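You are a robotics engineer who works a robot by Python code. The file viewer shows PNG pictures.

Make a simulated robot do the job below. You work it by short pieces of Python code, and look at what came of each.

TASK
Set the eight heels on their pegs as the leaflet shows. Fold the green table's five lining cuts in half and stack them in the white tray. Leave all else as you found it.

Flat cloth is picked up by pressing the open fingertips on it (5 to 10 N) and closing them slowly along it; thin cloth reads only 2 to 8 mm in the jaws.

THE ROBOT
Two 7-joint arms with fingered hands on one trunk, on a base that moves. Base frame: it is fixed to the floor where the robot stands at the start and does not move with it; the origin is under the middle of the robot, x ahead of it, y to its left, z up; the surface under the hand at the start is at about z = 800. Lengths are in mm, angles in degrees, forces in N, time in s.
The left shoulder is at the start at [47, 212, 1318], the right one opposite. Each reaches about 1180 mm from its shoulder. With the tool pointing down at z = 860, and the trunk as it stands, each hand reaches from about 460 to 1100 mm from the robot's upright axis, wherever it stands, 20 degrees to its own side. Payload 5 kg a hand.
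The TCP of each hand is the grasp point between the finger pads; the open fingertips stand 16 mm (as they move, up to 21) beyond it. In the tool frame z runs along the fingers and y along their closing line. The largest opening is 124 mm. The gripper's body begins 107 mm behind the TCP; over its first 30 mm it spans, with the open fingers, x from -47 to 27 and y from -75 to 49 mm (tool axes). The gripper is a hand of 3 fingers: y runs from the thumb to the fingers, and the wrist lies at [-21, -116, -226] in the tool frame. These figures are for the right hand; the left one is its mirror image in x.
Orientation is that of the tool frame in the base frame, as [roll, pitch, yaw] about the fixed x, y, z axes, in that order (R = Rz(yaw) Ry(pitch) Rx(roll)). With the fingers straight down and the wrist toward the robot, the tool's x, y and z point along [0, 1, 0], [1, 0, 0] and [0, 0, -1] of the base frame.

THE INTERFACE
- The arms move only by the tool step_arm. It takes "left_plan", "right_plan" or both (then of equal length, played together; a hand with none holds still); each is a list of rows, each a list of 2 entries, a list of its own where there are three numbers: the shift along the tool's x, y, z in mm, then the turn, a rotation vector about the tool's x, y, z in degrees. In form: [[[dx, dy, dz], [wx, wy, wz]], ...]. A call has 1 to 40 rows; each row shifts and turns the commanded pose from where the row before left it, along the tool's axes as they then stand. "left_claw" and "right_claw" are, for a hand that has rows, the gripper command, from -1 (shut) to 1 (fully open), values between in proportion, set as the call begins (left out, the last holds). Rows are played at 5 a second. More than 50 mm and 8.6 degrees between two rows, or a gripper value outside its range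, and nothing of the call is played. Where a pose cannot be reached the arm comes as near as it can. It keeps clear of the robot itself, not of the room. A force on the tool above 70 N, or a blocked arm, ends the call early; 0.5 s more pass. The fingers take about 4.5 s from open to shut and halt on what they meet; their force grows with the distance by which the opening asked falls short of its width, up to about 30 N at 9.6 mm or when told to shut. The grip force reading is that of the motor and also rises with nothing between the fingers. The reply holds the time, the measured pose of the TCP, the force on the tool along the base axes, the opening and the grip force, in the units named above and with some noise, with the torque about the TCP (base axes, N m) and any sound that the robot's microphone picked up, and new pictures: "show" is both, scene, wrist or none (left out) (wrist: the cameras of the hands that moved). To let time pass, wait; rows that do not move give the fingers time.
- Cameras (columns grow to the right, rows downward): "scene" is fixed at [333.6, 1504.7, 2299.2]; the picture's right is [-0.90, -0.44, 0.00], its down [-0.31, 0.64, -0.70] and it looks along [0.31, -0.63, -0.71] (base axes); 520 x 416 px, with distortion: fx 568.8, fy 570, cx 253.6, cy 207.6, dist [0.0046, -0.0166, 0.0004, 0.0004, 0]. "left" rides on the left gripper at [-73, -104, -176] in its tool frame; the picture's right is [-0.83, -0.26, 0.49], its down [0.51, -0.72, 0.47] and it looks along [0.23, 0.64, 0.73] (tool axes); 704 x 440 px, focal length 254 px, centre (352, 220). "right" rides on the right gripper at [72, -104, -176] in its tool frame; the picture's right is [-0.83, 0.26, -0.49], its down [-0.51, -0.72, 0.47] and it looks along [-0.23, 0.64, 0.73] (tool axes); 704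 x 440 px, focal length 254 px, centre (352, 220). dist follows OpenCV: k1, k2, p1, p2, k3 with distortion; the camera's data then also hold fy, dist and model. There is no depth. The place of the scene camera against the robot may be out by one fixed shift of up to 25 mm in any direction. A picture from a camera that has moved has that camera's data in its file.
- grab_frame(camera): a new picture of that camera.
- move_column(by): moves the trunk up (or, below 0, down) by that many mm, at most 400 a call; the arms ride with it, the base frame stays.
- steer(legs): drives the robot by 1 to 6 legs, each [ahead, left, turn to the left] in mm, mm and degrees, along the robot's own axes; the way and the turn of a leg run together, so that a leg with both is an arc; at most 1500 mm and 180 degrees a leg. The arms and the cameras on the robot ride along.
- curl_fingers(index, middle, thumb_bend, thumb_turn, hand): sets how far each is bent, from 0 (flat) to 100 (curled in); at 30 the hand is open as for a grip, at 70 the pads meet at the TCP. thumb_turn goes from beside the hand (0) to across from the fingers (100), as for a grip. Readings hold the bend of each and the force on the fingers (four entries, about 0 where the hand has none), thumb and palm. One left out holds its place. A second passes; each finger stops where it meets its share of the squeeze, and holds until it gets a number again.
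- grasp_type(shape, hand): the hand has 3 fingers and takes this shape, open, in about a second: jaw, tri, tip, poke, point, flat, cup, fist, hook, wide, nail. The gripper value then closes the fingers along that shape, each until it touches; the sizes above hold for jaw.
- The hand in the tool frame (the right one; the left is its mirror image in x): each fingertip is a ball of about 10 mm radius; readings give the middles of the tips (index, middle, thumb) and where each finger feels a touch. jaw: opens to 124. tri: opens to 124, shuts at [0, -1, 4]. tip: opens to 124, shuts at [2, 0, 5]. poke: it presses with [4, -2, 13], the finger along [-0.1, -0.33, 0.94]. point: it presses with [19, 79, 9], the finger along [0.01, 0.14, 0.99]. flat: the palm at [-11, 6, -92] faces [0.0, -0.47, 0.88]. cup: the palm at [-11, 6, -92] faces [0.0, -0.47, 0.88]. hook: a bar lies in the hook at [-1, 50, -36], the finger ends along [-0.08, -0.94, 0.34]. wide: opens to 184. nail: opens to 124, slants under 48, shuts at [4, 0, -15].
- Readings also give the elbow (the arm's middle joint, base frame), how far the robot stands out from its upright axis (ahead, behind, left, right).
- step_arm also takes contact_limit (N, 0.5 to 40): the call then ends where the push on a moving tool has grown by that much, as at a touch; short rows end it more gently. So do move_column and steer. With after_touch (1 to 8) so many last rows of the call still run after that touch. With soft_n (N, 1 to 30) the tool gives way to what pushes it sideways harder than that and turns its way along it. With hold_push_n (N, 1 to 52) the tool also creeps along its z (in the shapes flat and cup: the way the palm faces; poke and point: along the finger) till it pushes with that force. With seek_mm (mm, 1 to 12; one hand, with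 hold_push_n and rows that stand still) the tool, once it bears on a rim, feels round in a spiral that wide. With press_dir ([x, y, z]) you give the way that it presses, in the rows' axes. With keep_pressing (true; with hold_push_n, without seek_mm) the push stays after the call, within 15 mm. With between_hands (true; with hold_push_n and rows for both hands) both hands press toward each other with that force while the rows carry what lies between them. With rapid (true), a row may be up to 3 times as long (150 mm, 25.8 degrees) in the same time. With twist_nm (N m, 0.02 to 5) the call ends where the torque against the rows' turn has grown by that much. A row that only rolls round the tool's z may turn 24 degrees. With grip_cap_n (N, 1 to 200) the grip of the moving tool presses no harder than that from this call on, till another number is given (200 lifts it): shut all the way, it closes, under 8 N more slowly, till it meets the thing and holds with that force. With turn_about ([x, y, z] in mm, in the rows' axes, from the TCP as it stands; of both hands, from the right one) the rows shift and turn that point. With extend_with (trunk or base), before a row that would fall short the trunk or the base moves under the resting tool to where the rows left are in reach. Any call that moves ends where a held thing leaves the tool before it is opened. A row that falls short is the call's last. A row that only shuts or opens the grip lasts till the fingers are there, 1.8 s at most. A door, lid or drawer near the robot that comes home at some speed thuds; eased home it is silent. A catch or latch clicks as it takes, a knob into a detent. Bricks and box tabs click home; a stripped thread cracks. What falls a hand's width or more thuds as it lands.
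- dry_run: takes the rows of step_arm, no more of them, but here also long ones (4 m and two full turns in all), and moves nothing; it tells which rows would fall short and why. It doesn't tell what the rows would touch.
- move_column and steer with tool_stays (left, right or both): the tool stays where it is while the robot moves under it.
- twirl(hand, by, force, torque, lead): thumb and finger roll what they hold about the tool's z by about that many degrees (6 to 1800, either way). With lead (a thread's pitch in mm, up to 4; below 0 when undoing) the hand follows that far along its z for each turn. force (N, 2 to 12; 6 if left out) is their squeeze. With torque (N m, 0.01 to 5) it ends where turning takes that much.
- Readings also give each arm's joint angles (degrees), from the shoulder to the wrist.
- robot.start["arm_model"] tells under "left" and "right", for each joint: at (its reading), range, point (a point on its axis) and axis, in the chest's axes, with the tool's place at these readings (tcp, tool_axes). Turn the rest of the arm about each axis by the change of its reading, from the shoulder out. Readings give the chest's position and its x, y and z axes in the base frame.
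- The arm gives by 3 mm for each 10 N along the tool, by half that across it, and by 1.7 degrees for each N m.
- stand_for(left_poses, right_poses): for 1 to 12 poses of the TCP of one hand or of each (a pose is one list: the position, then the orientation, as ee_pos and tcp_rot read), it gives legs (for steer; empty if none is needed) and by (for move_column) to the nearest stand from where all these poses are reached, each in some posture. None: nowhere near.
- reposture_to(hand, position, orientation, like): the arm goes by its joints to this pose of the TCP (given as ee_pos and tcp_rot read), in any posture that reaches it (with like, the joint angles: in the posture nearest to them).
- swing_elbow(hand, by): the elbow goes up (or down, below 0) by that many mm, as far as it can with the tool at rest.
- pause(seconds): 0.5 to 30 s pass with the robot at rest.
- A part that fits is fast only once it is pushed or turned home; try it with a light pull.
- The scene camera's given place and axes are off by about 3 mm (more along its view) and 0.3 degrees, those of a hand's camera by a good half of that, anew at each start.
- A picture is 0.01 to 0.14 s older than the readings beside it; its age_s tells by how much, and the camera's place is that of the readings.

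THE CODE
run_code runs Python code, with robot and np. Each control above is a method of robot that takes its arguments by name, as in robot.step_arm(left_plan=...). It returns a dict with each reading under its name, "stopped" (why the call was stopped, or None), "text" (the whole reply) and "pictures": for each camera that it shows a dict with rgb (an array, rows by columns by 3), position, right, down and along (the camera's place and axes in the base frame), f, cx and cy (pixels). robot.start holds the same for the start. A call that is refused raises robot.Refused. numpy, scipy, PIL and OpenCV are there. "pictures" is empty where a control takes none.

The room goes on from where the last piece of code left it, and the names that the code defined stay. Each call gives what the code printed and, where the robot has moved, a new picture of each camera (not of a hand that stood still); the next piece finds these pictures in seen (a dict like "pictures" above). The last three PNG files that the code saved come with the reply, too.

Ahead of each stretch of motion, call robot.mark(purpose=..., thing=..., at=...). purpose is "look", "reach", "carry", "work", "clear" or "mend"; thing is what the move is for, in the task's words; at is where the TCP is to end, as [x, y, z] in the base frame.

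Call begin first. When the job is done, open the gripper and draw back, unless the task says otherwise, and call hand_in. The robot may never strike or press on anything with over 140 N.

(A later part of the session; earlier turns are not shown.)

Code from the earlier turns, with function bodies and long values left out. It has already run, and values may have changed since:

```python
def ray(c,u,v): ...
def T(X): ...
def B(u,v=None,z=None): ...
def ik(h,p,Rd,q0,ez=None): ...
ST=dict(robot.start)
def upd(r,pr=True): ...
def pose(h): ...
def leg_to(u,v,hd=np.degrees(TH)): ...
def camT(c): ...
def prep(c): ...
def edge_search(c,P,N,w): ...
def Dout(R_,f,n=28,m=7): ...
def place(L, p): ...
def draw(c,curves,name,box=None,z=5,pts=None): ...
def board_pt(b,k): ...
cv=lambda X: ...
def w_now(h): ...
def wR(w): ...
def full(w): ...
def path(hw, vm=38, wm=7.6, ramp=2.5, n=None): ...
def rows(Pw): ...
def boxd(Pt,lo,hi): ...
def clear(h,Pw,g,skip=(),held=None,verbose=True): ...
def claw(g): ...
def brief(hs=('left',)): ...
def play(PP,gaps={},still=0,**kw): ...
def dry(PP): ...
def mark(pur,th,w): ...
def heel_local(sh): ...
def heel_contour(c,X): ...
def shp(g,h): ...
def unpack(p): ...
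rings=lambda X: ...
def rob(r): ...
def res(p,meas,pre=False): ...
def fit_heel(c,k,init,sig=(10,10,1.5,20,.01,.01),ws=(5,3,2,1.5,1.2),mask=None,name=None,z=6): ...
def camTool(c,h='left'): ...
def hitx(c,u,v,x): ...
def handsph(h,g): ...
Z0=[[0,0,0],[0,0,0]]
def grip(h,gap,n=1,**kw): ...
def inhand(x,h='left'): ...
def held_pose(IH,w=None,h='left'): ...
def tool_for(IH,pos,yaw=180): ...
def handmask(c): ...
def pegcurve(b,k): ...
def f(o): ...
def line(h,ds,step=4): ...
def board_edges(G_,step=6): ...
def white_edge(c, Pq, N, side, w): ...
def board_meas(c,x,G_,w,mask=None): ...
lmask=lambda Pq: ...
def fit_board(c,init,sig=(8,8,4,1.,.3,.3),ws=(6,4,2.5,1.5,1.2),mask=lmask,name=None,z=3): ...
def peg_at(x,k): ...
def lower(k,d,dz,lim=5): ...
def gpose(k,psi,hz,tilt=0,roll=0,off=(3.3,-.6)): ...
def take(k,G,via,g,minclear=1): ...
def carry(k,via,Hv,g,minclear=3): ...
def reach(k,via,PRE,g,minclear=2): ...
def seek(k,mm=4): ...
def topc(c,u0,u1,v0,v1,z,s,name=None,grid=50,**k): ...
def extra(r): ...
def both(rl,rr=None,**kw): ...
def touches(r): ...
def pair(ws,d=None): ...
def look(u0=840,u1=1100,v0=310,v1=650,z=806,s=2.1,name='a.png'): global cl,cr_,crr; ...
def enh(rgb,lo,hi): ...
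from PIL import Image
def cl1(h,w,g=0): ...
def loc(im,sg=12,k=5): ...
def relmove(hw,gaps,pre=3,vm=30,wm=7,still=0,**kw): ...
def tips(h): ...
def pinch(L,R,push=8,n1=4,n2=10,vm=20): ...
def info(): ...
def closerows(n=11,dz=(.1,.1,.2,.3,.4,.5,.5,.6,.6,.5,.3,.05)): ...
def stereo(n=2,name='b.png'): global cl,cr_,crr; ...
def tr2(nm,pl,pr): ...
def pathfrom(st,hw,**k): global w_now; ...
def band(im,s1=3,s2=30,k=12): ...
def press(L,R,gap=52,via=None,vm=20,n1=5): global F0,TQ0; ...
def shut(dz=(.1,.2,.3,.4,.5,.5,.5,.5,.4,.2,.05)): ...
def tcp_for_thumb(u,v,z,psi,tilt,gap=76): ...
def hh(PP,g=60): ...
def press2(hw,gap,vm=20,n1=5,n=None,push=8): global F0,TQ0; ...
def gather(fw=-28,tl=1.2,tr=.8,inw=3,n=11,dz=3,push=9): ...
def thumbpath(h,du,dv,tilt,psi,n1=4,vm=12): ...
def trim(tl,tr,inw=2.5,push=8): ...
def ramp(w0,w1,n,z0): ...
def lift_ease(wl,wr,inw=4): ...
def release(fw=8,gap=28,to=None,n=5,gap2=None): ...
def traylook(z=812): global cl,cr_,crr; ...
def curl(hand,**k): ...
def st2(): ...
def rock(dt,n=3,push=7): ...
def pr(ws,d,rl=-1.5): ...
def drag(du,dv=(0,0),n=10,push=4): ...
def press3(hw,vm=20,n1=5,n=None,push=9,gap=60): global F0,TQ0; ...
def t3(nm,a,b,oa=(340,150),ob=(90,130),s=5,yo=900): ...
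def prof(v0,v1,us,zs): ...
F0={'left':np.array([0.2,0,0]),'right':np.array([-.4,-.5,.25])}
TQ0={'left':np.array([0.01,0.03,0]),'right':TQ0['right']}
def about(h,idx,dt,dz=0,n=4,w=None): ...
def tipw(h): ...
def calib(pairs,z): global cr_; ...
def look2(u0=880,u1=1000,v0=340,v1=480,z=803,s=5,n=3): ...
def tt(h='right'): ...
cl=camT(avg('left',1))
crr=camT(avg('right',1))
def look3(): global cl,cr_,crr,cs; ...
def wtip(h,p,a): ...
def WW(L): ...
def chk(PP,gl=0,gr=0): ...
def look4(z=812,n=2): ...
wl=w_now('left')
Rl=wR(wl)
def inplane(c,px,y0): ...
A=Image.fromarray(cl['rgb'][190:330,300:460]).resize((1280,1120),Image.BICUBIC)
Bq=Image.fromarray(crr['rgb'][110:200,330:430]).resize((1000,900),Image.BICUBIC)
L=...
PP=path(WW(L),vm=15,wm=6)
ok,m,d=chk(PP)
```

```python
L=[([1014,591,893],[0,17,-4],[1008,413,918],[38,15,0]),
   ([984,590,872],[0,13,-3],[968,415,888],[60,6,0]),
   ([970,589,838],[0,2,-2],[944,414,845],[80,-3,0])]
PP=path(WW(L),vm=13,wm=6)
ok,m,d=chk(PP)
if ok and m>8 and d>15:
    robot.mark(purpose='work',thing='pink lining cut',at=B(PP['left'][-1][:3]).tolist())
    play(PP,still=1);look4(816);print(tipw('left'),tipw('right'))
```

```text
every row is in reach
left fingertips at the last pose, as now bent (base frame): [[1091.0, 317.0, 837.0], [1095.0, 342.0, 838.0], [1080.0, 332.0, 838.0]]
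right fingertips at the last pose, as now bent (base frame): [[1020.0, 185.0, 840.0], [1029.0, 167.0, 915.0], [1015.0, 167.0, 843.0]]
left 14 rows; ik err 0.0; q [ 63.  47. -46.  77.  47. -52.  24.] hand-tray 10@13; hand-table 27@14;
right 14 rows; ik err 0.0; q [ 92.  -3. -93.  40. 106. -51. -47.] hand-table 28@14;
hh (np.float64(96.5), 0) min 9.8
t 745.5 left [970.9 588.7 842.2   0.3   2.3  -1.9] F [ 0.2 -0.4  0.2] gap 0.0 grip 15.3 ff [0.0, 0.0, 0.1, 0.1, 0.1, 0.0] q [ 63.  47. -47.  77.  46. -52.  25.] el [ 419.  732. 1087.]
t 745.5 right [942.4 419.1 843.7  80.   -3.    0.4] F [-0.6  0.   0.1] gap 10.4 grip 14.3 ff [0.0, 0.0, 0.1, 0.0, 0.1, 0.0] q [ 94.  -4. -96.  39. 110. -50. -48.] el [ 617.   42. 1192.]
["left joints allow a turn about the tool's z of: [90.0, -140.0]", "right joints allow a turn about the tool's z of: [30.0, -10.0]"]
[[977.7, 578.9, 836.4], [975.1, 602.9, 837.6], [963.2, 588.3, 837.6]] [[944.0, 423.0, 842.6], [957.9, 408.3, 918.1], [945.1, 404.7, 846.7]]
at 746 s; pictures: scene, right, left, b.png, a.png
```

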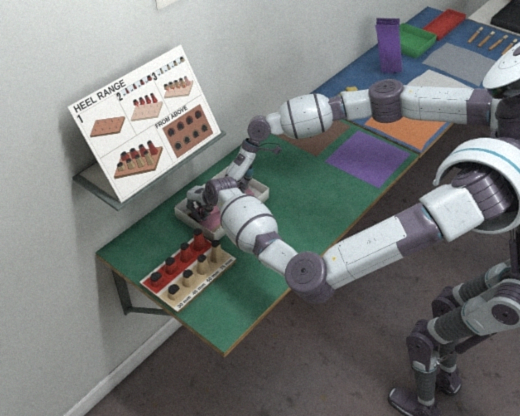

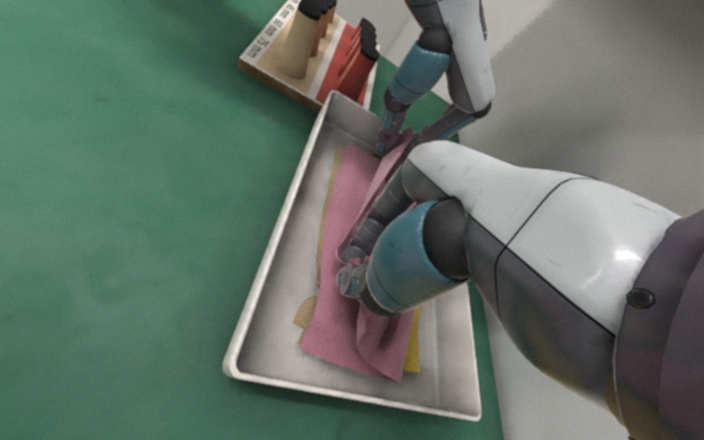

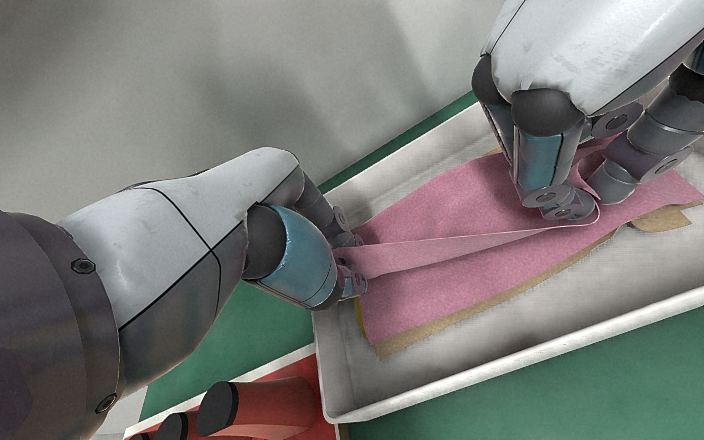

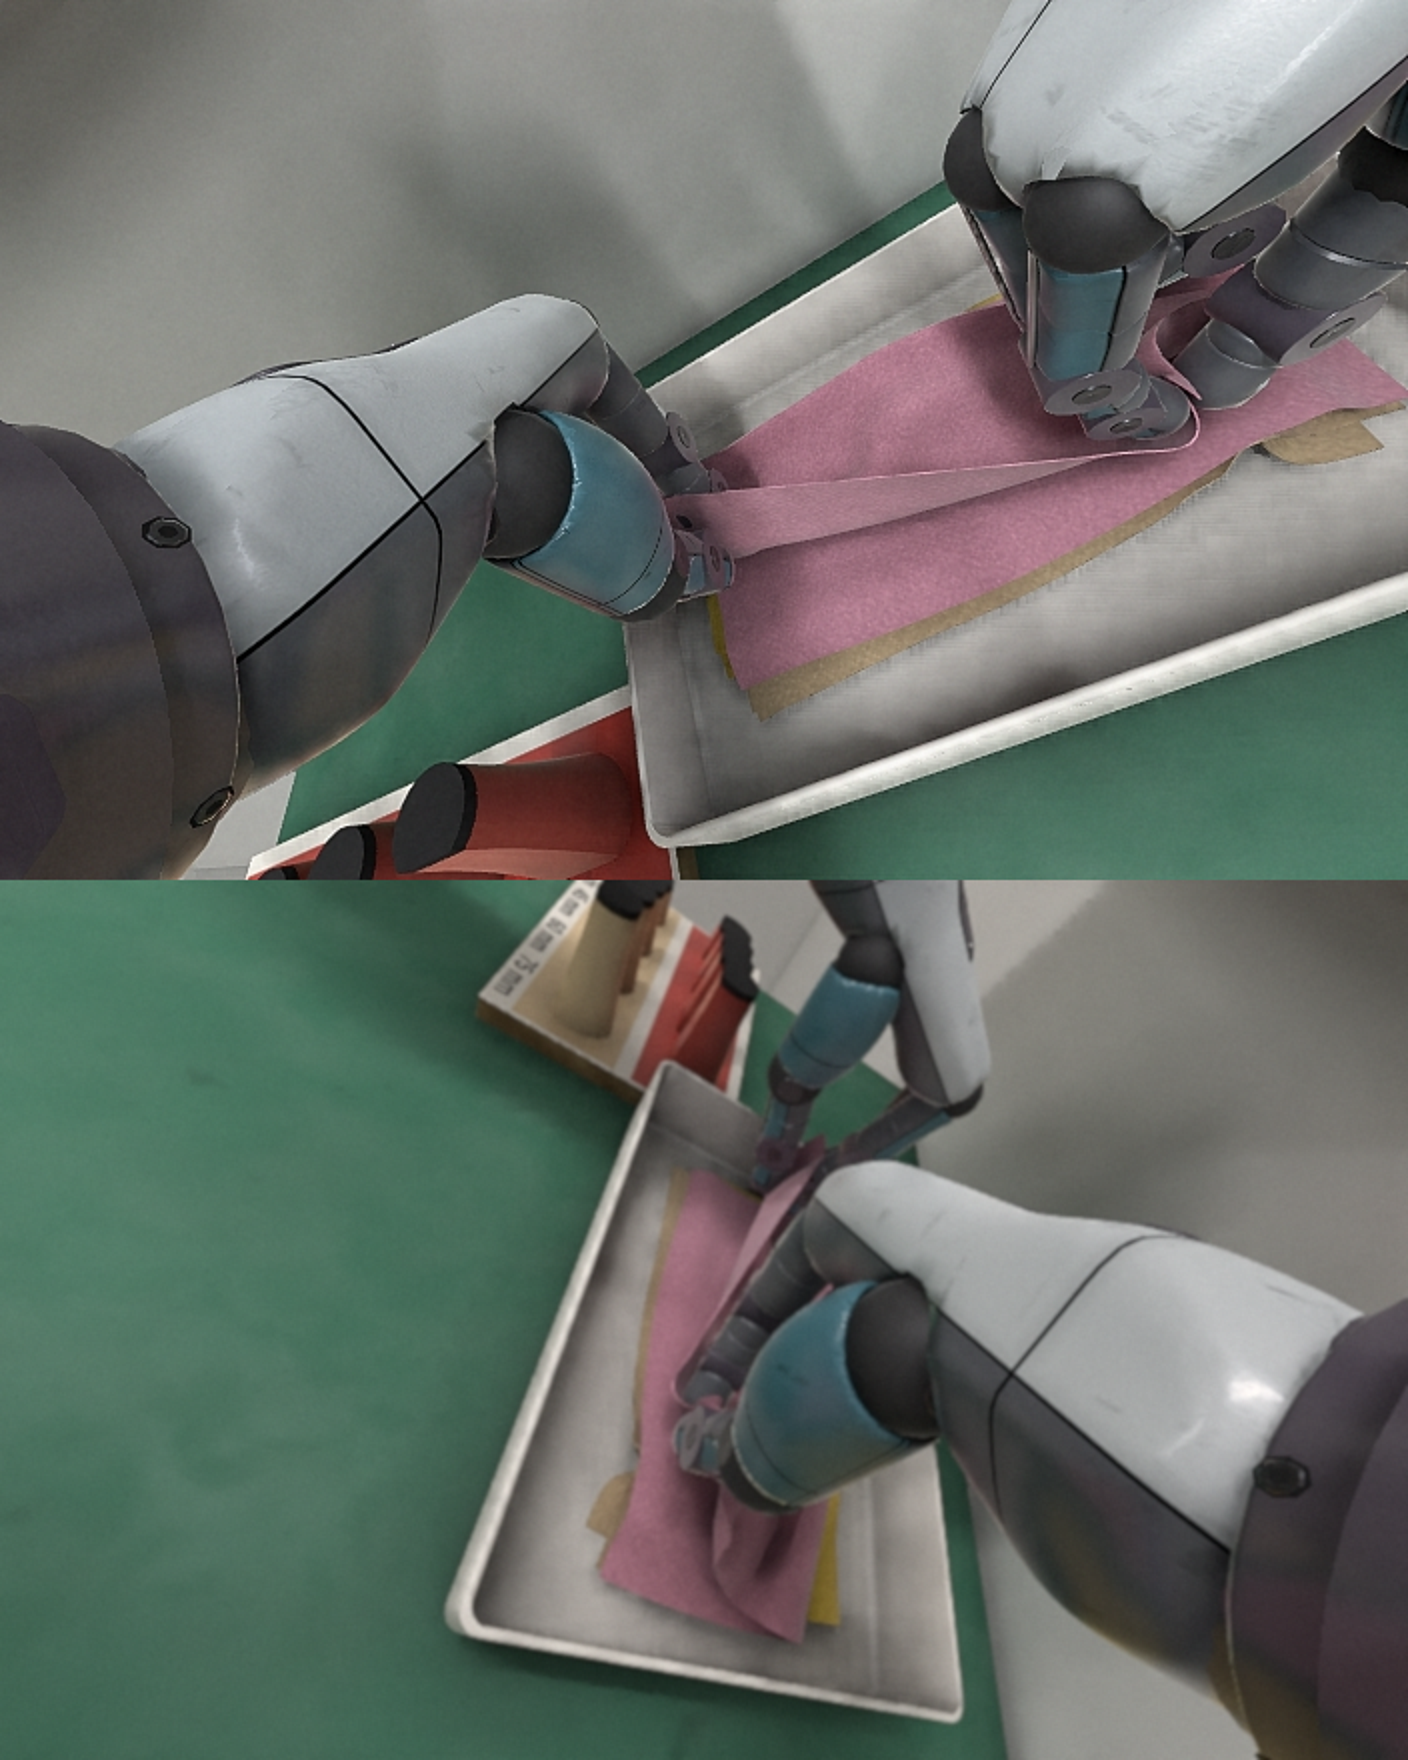

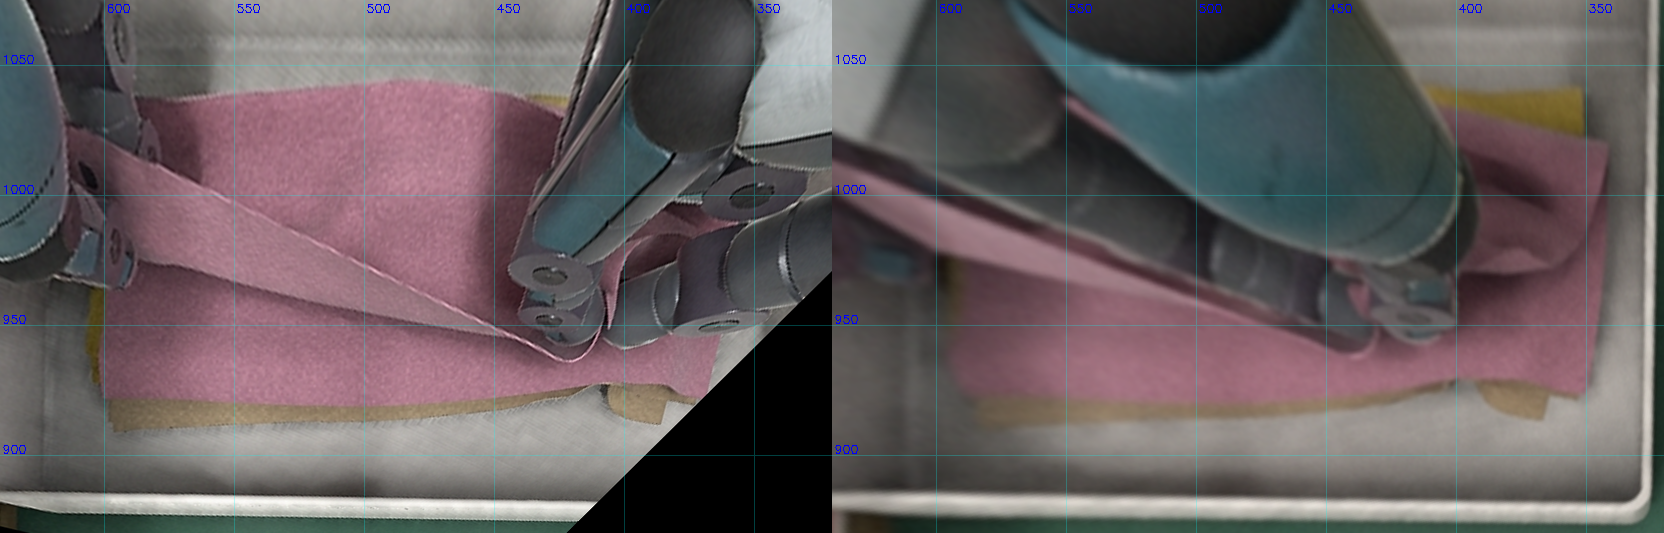

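```python
F0['right']=T(np.array(ST['right_contact_force'],float));TQ0['right']=T(np.array(ST['right_torque'],float))
L=[([969,589,833],[0,-2,-2],[934,413,830],[84,-9,0])]
PP=path(WW(L),vm=7,wm=4)
ok,m,d=chk(PP)
play(PP)
r=upd(robot.step_arm(right_plan=[Z0]*4,hold_push_n=2.5));brief(['right']);extra(r);print(tipw('right'))
r=curl('right',thumb_bend=46);brief(['right']);print(tipw('right'))
look4(816)
```

```text
every row is in reach
left fingertips at the last pose, as now bent (base frame): [[1090.0, 318.0, 832.0], [1095.0, 342.0, 834.0], [1080.0, 332.0, 834.0]]
right fingertips at the last pose, as now bent (base frame): [[1010.0, 187.0, 825.0], [1023.0, 178.0, 901.0], [1007.0, 169.0, 830.0]]
left 5 rows; ik err 0.0; q [ 65.  46. -48.  74.  50. -55.  22.] hand-tray 9@5; hand-table 21@5;
right 5 rows; ik err 0.0; q [ 94.  -8. -99.  34. 109. -54. -51.] hand-table 12@5;
hh (np.float64(94.1), 5) min 9.5
t 747.0 left [971.7 588.7 838.    0.1  -2.   -2. ] F [-0.2 -0.7 -0.4] gap 0.0 grip 15.0 ff [0.0, 0.0, 0.0, 0.0, 0.0, 0.1] q [ 65.  45. -48.  74.  50. -55.  22.] el [ 434.  723. 1092.]
t 747.0 right [933.8 420.3 830.6  84.3  -9.2   0. ] F [-0.7  1.   0.3] gap 10.4 grip 14.9 ff [0.1, 0.1, 0.0, 0.0, 0.0, 0.0] q [ 93.  -8. -96.  33. 106. -56. -52.] el [ 608.   81. 1189.]
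["left joints allow a turn about the tool's z of: [80.0, -130.0]", "right joints allow a turn about the tool's z of: [100.0, -10.0]"]
t 748.2 right [933.9 419.1 827.6  84.3  -9.1   0. ] F [-0.3  1.3  0.3] gap 10.4 grip 14.5 ff [0.1, 0.1, 0.0, 0.0, 0.1, 0.0] q [ 92.  -8. -95.  32. 106. -56. -52.] el [ 607.   80. 1187.]
[[935.1, 423.0, 824.4], [949.8, 416.8, 901.6], [937.0, 404.7, 831.1]]
t 749.5 right [933.9 418.8 827.5  84.3  -9.2   0. ] F [-0.8 -0.2 -0.1] gap 34.2 grip 0.0 ff [0.0, 0.1, 0.0, 0.0, 0.0, 0.0] q [ 92.  -8. -96.  32. 106. -56. -52.] el [ 607.   80. 1187.]
[[931.9, 411.9, 830.9], [949.8, 416.6, 901.5], [938.3, 363.3, 833.5]]
at 750 s; pictures: scene, right, left, b.png, a.png
```

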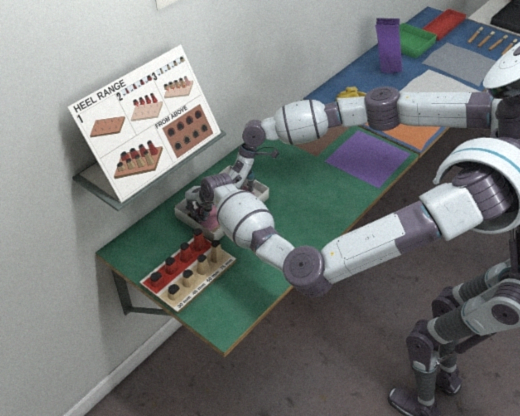

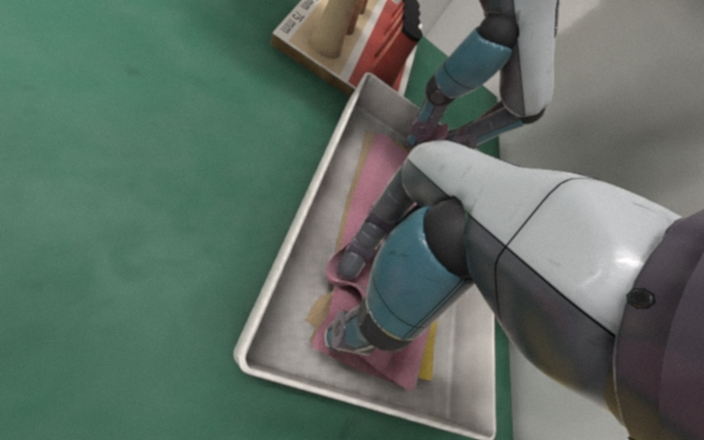

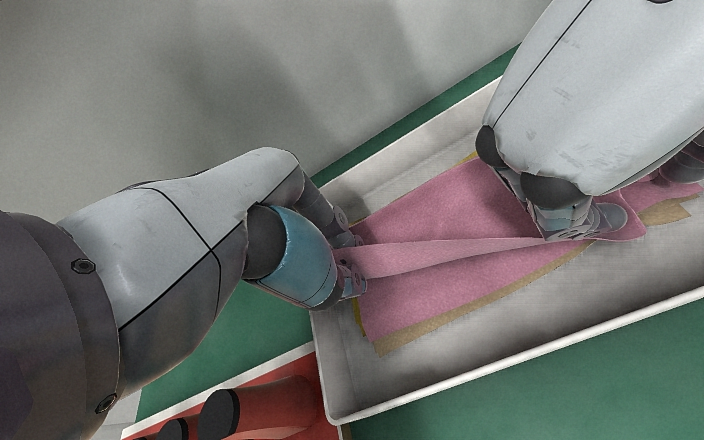

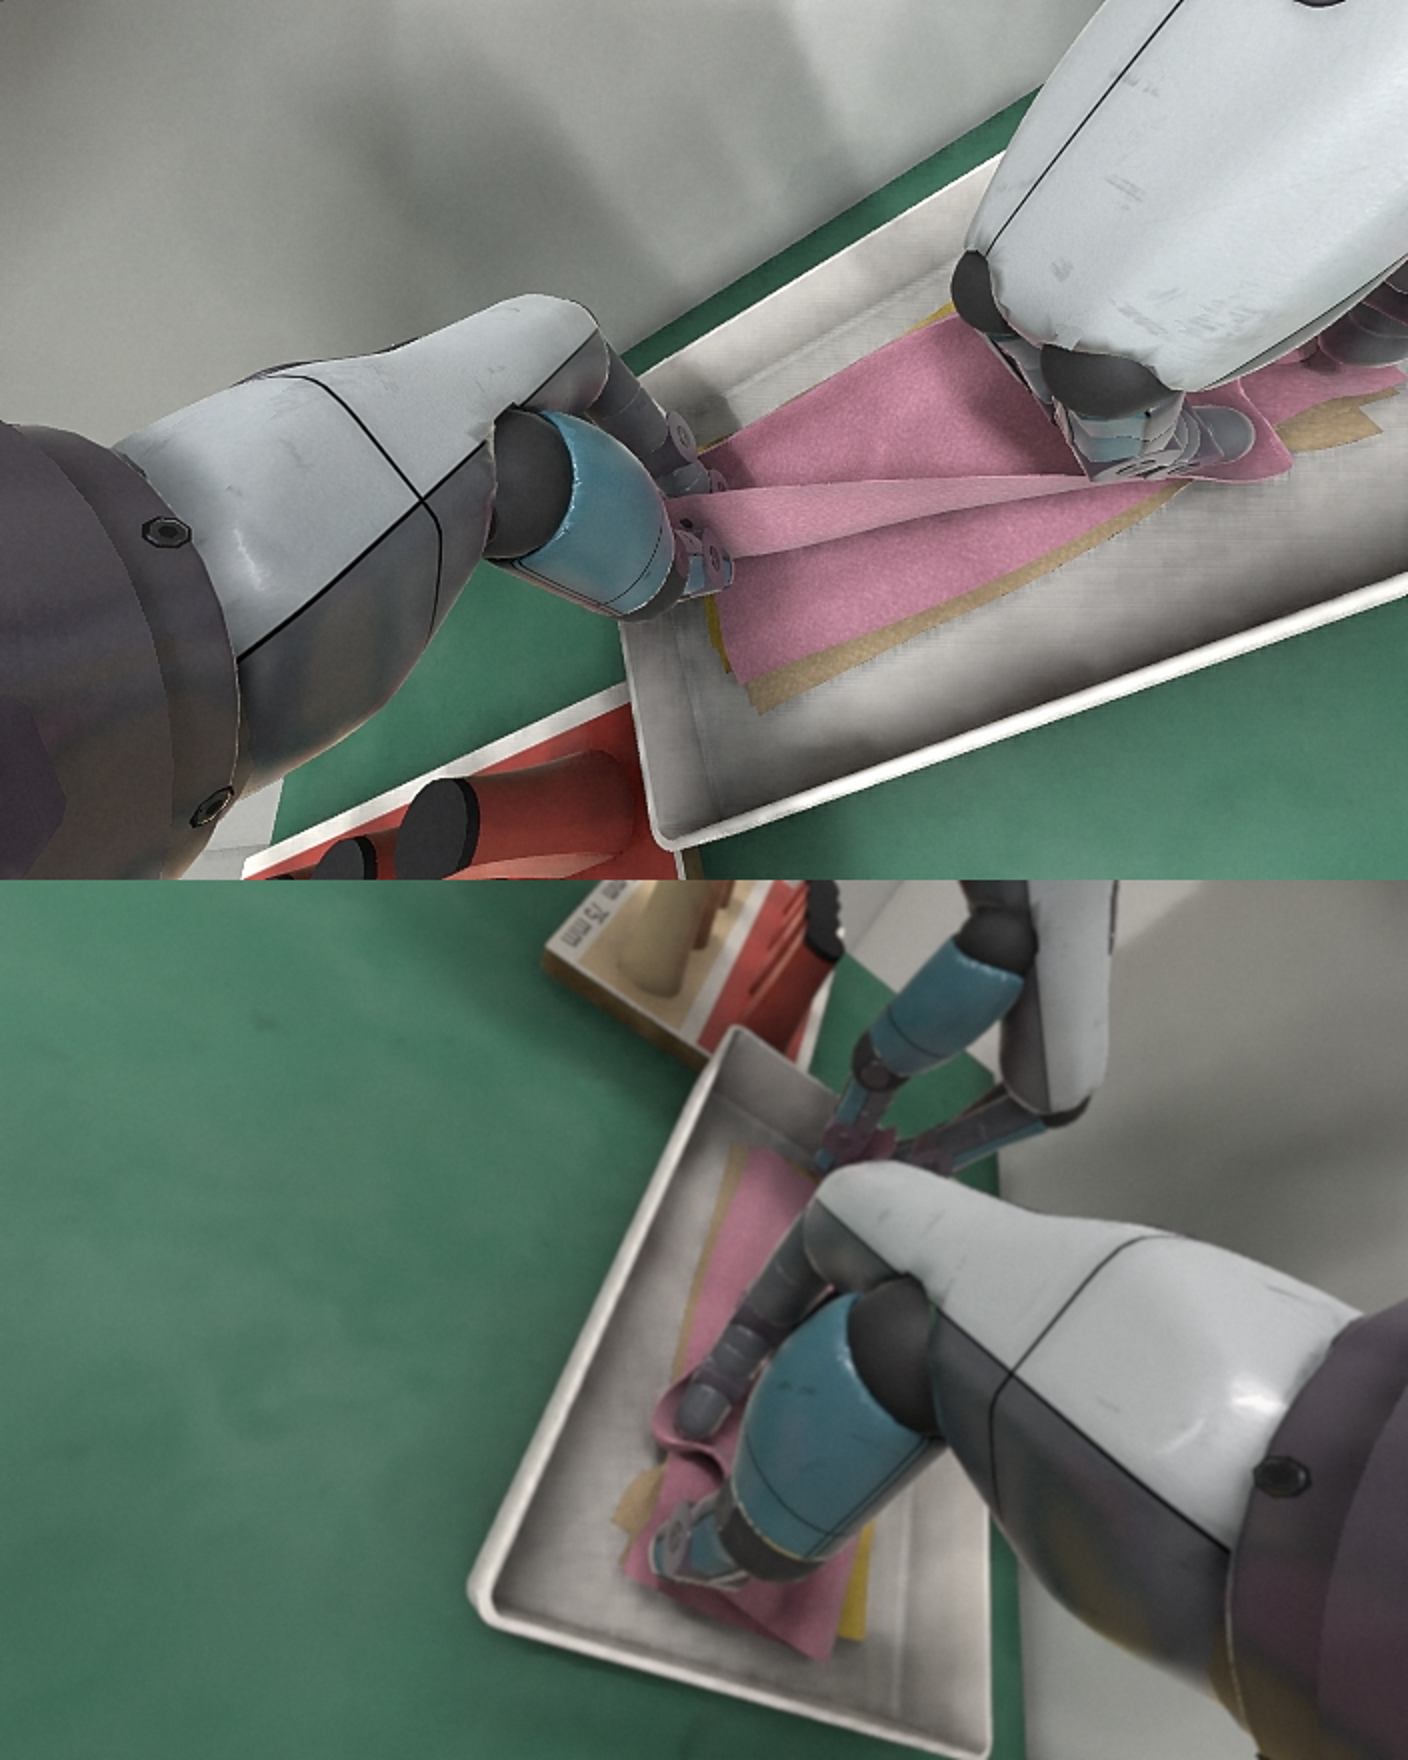

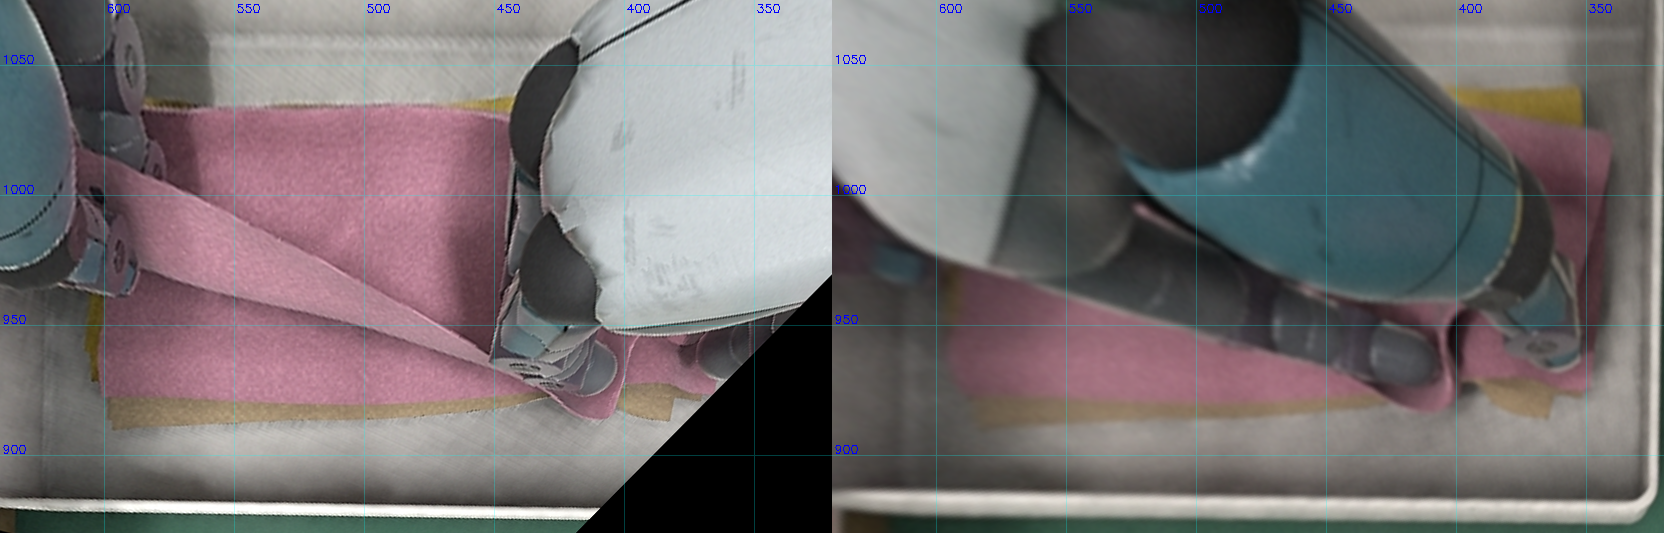

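```python
w=w_now('right')
robot.mark(purpose='clear',thing='pink lining cut',at=B(w[:3]+[-6,4,40]).tolist())
PP=path({'right':[w+[-1,2,14,0,2,0],w+[-6,4,40,-4,7,0]]},vm=10)
play(PP,still=2);look4(816)
```

```text
t 751.6 right [927.8 423.4 867.6  80.1  -2.1  -0.2] F [-0.5  0.1 -0.4] gap 37.1 grip 0.0 ff [0.0, 0.0, 0.0, 0.1, 0.1, 0.1] q [ 94.   0. -94.  48. 104. -49. -42.] el [ 620.   12. 1197.]
["right joints allow a turn about the tool's z of: [120.0, -20.0]"]
at 752 s; pictures: scene, right, b.png, a.png
```

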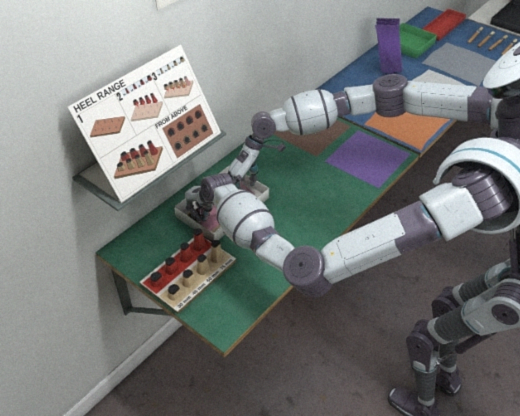

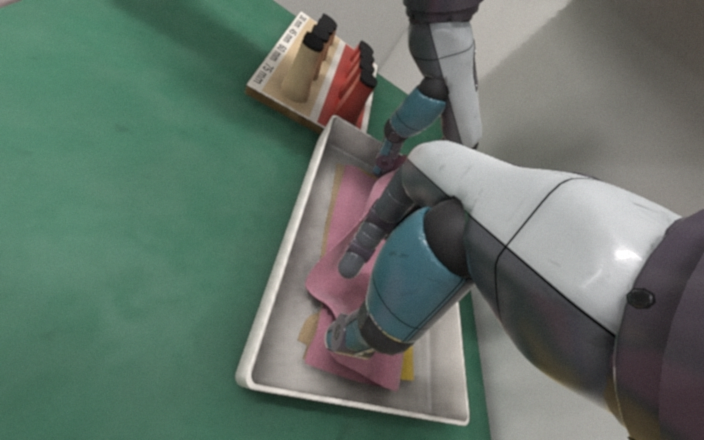

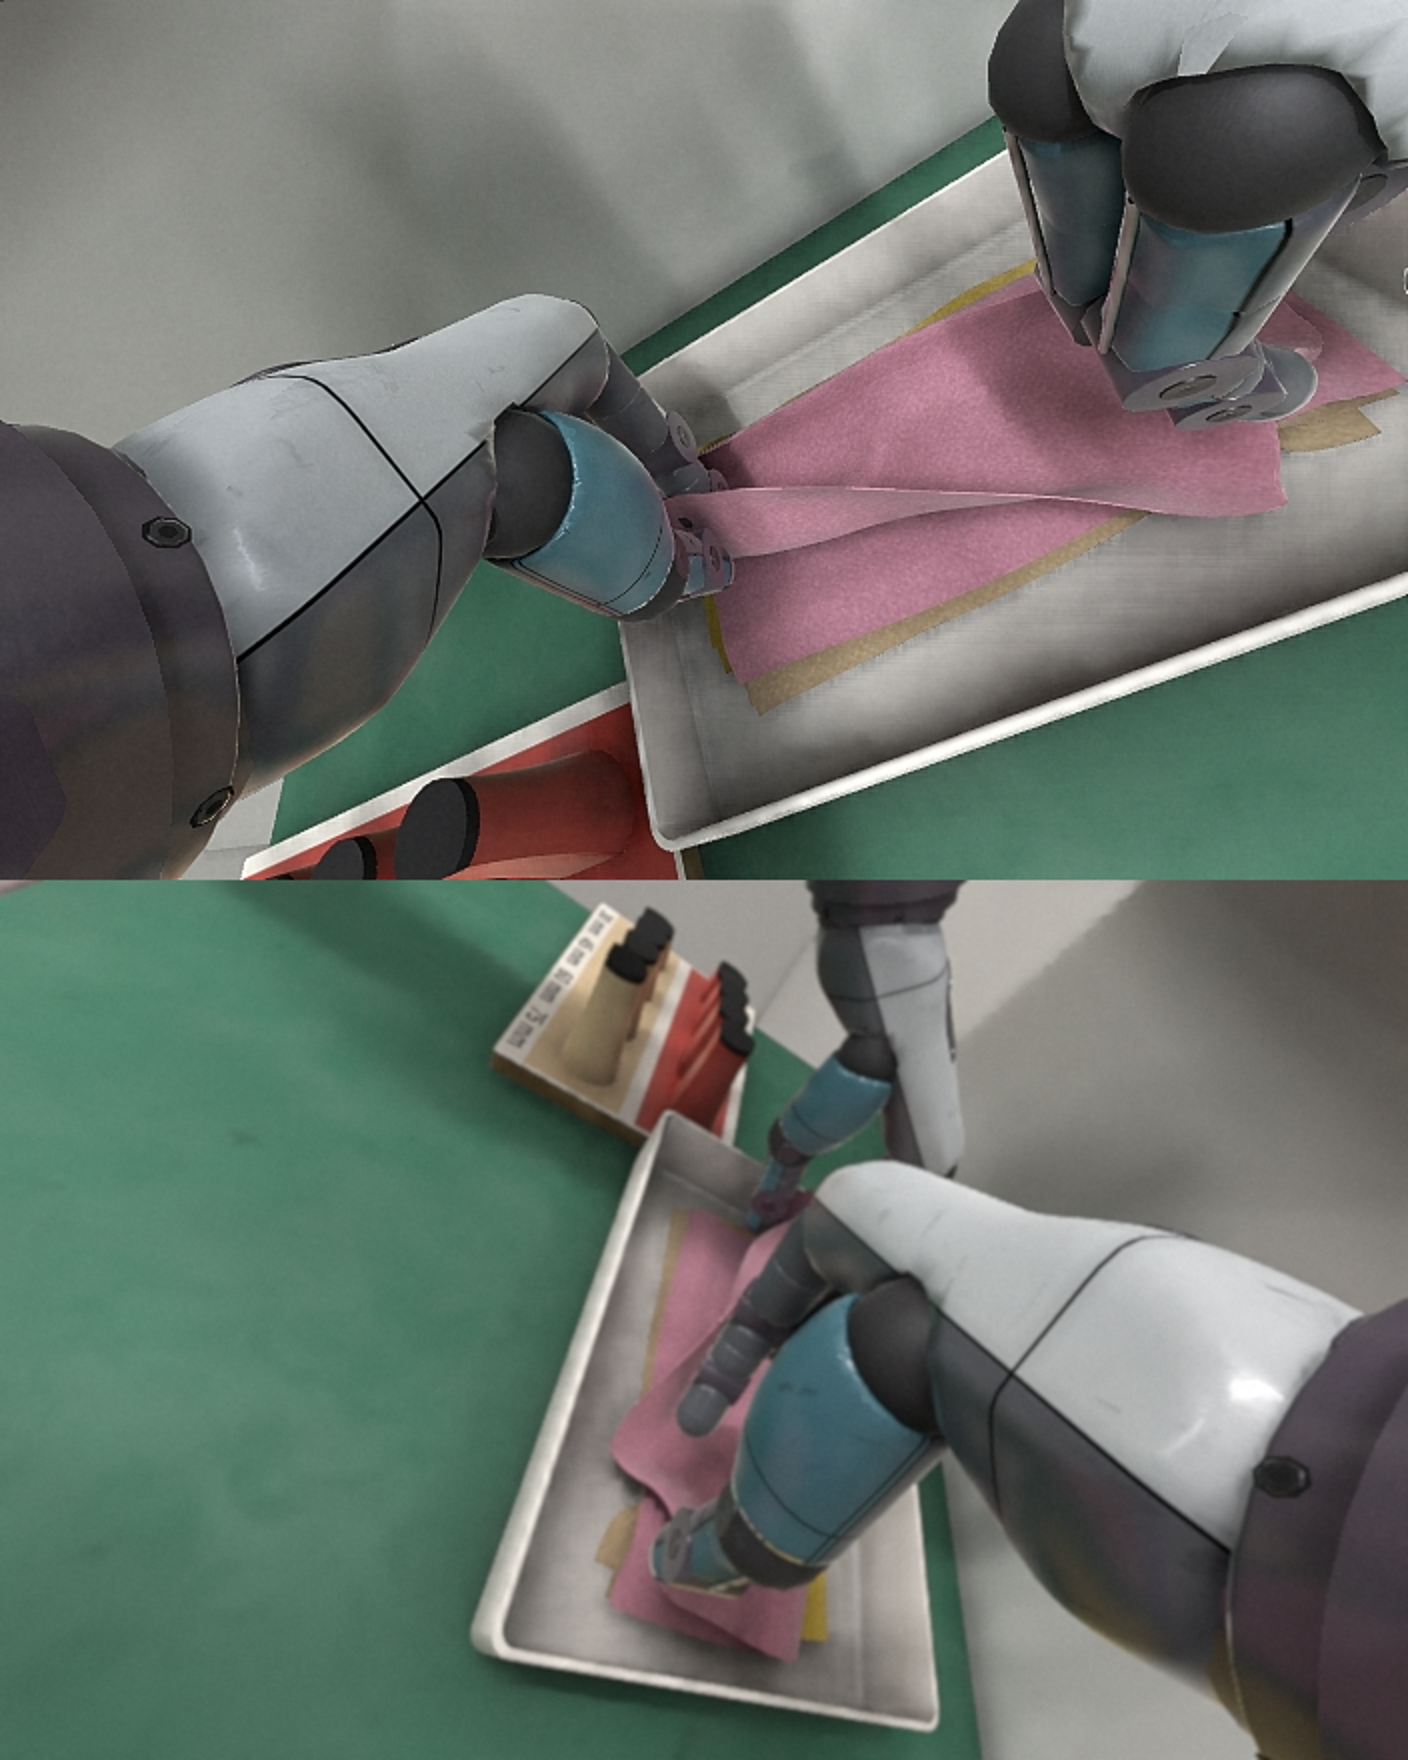

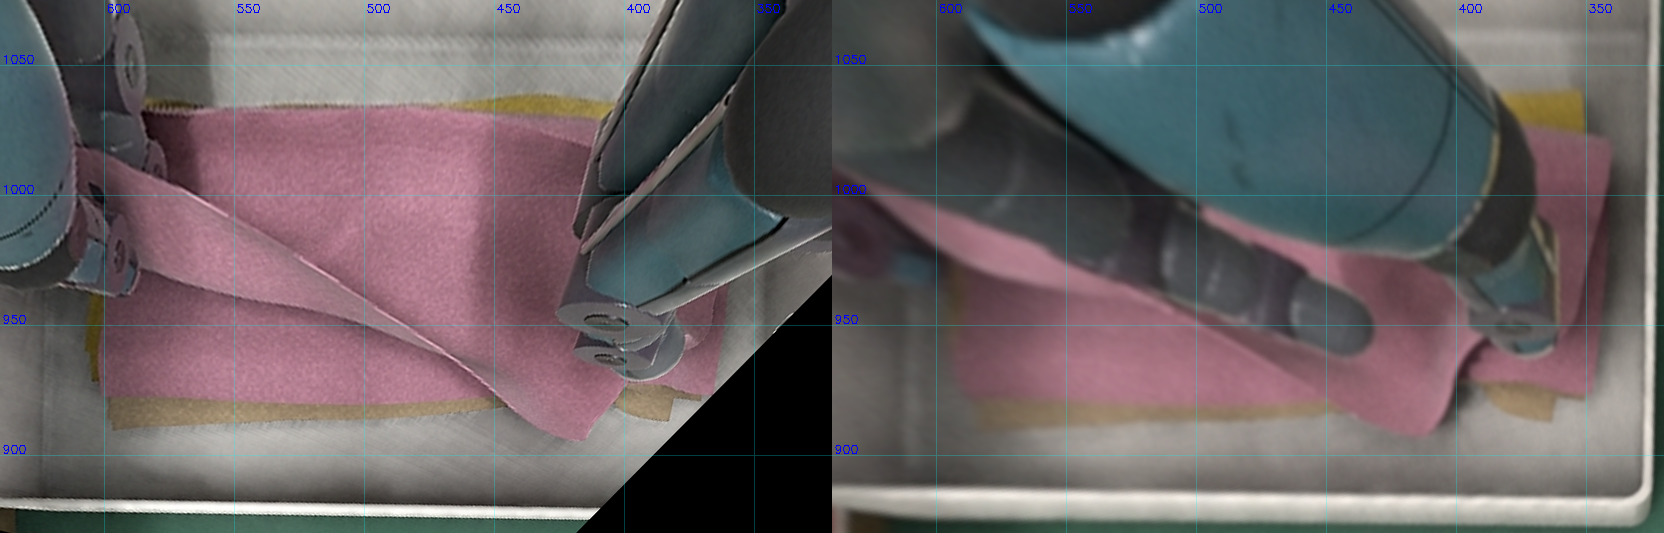

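```python
robot.mark(purpose='mend',thing='pink lining cut',at=B(1022,592,908).tolist())
w=w_now('right')
PP=path({'left':[wtip('left',[985,591,872],[0,12,-4]),wtip('left',[1020,593,903],[0,18,-8])],'right':[w+[-5,-15,15,-15,3,0],w+[-10,-30,30,-35,8,0]]},vm=12,wm=6)
ok,m,d=chk(PP,0,40)
if ok and m>5 and d>15:
    play(PP,still=2);look4(816)
```

```text
every row is in reach
left fingertips at the last pose, as now bent (base frame): [[1140.0, 310.0, 907.0], [1144.0, 334.0, 904.0], [1130.0, 324.0, 902.0]]
right fingertips at the last pose, as now bent (base frame): [[986.0, 158.0, 898.0], [984.0, 137.0, 968.0], [950.0, 122.0, 889.0]]
left 10 rows; ik err 0.0; q [ 61.  48. -41.  78.  44. -38.  28.] hand-tray 10@0; hand-table 21@0;
right 10 rows; ik err 0.0; q [  99.   12. -102.   76.   60.  -35.   35.] 
hh (np.float64(75.5), 0) min 9.8
t 754.1 left [1020.2  594.1  908.6   -0.4   18.2   -8. ] F [-0.  -0.2  0.1] gap 0.0 grip 14.9 ff [0.0, 0.1, 0.1, 0.1, 0.0, 0.1] q [ 60.  48. -41.  78.  44. -38.  27.] el [ 408.  739. 1086.]
t 754.1 right [917.9 392.8 896.5  45.    5.8   0. ] F [-0.5  0.3 -0.5] gap 37.1 grip 0.0 ff [0.0, 0.0, 0.0, 0.0, 0.0, 0.1] q [ 104.   11. -110.   76.   63.  -31.   39.] el [ 631.  -80. 1267.]
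["left joints allow a turn about the tool's z of: [100.0, -160.0]", "right joints allow a turn about the tool's z of: [140.0, -10.0]"]
at 755 s; pictures: scene, right, left, b.png, a.png
```

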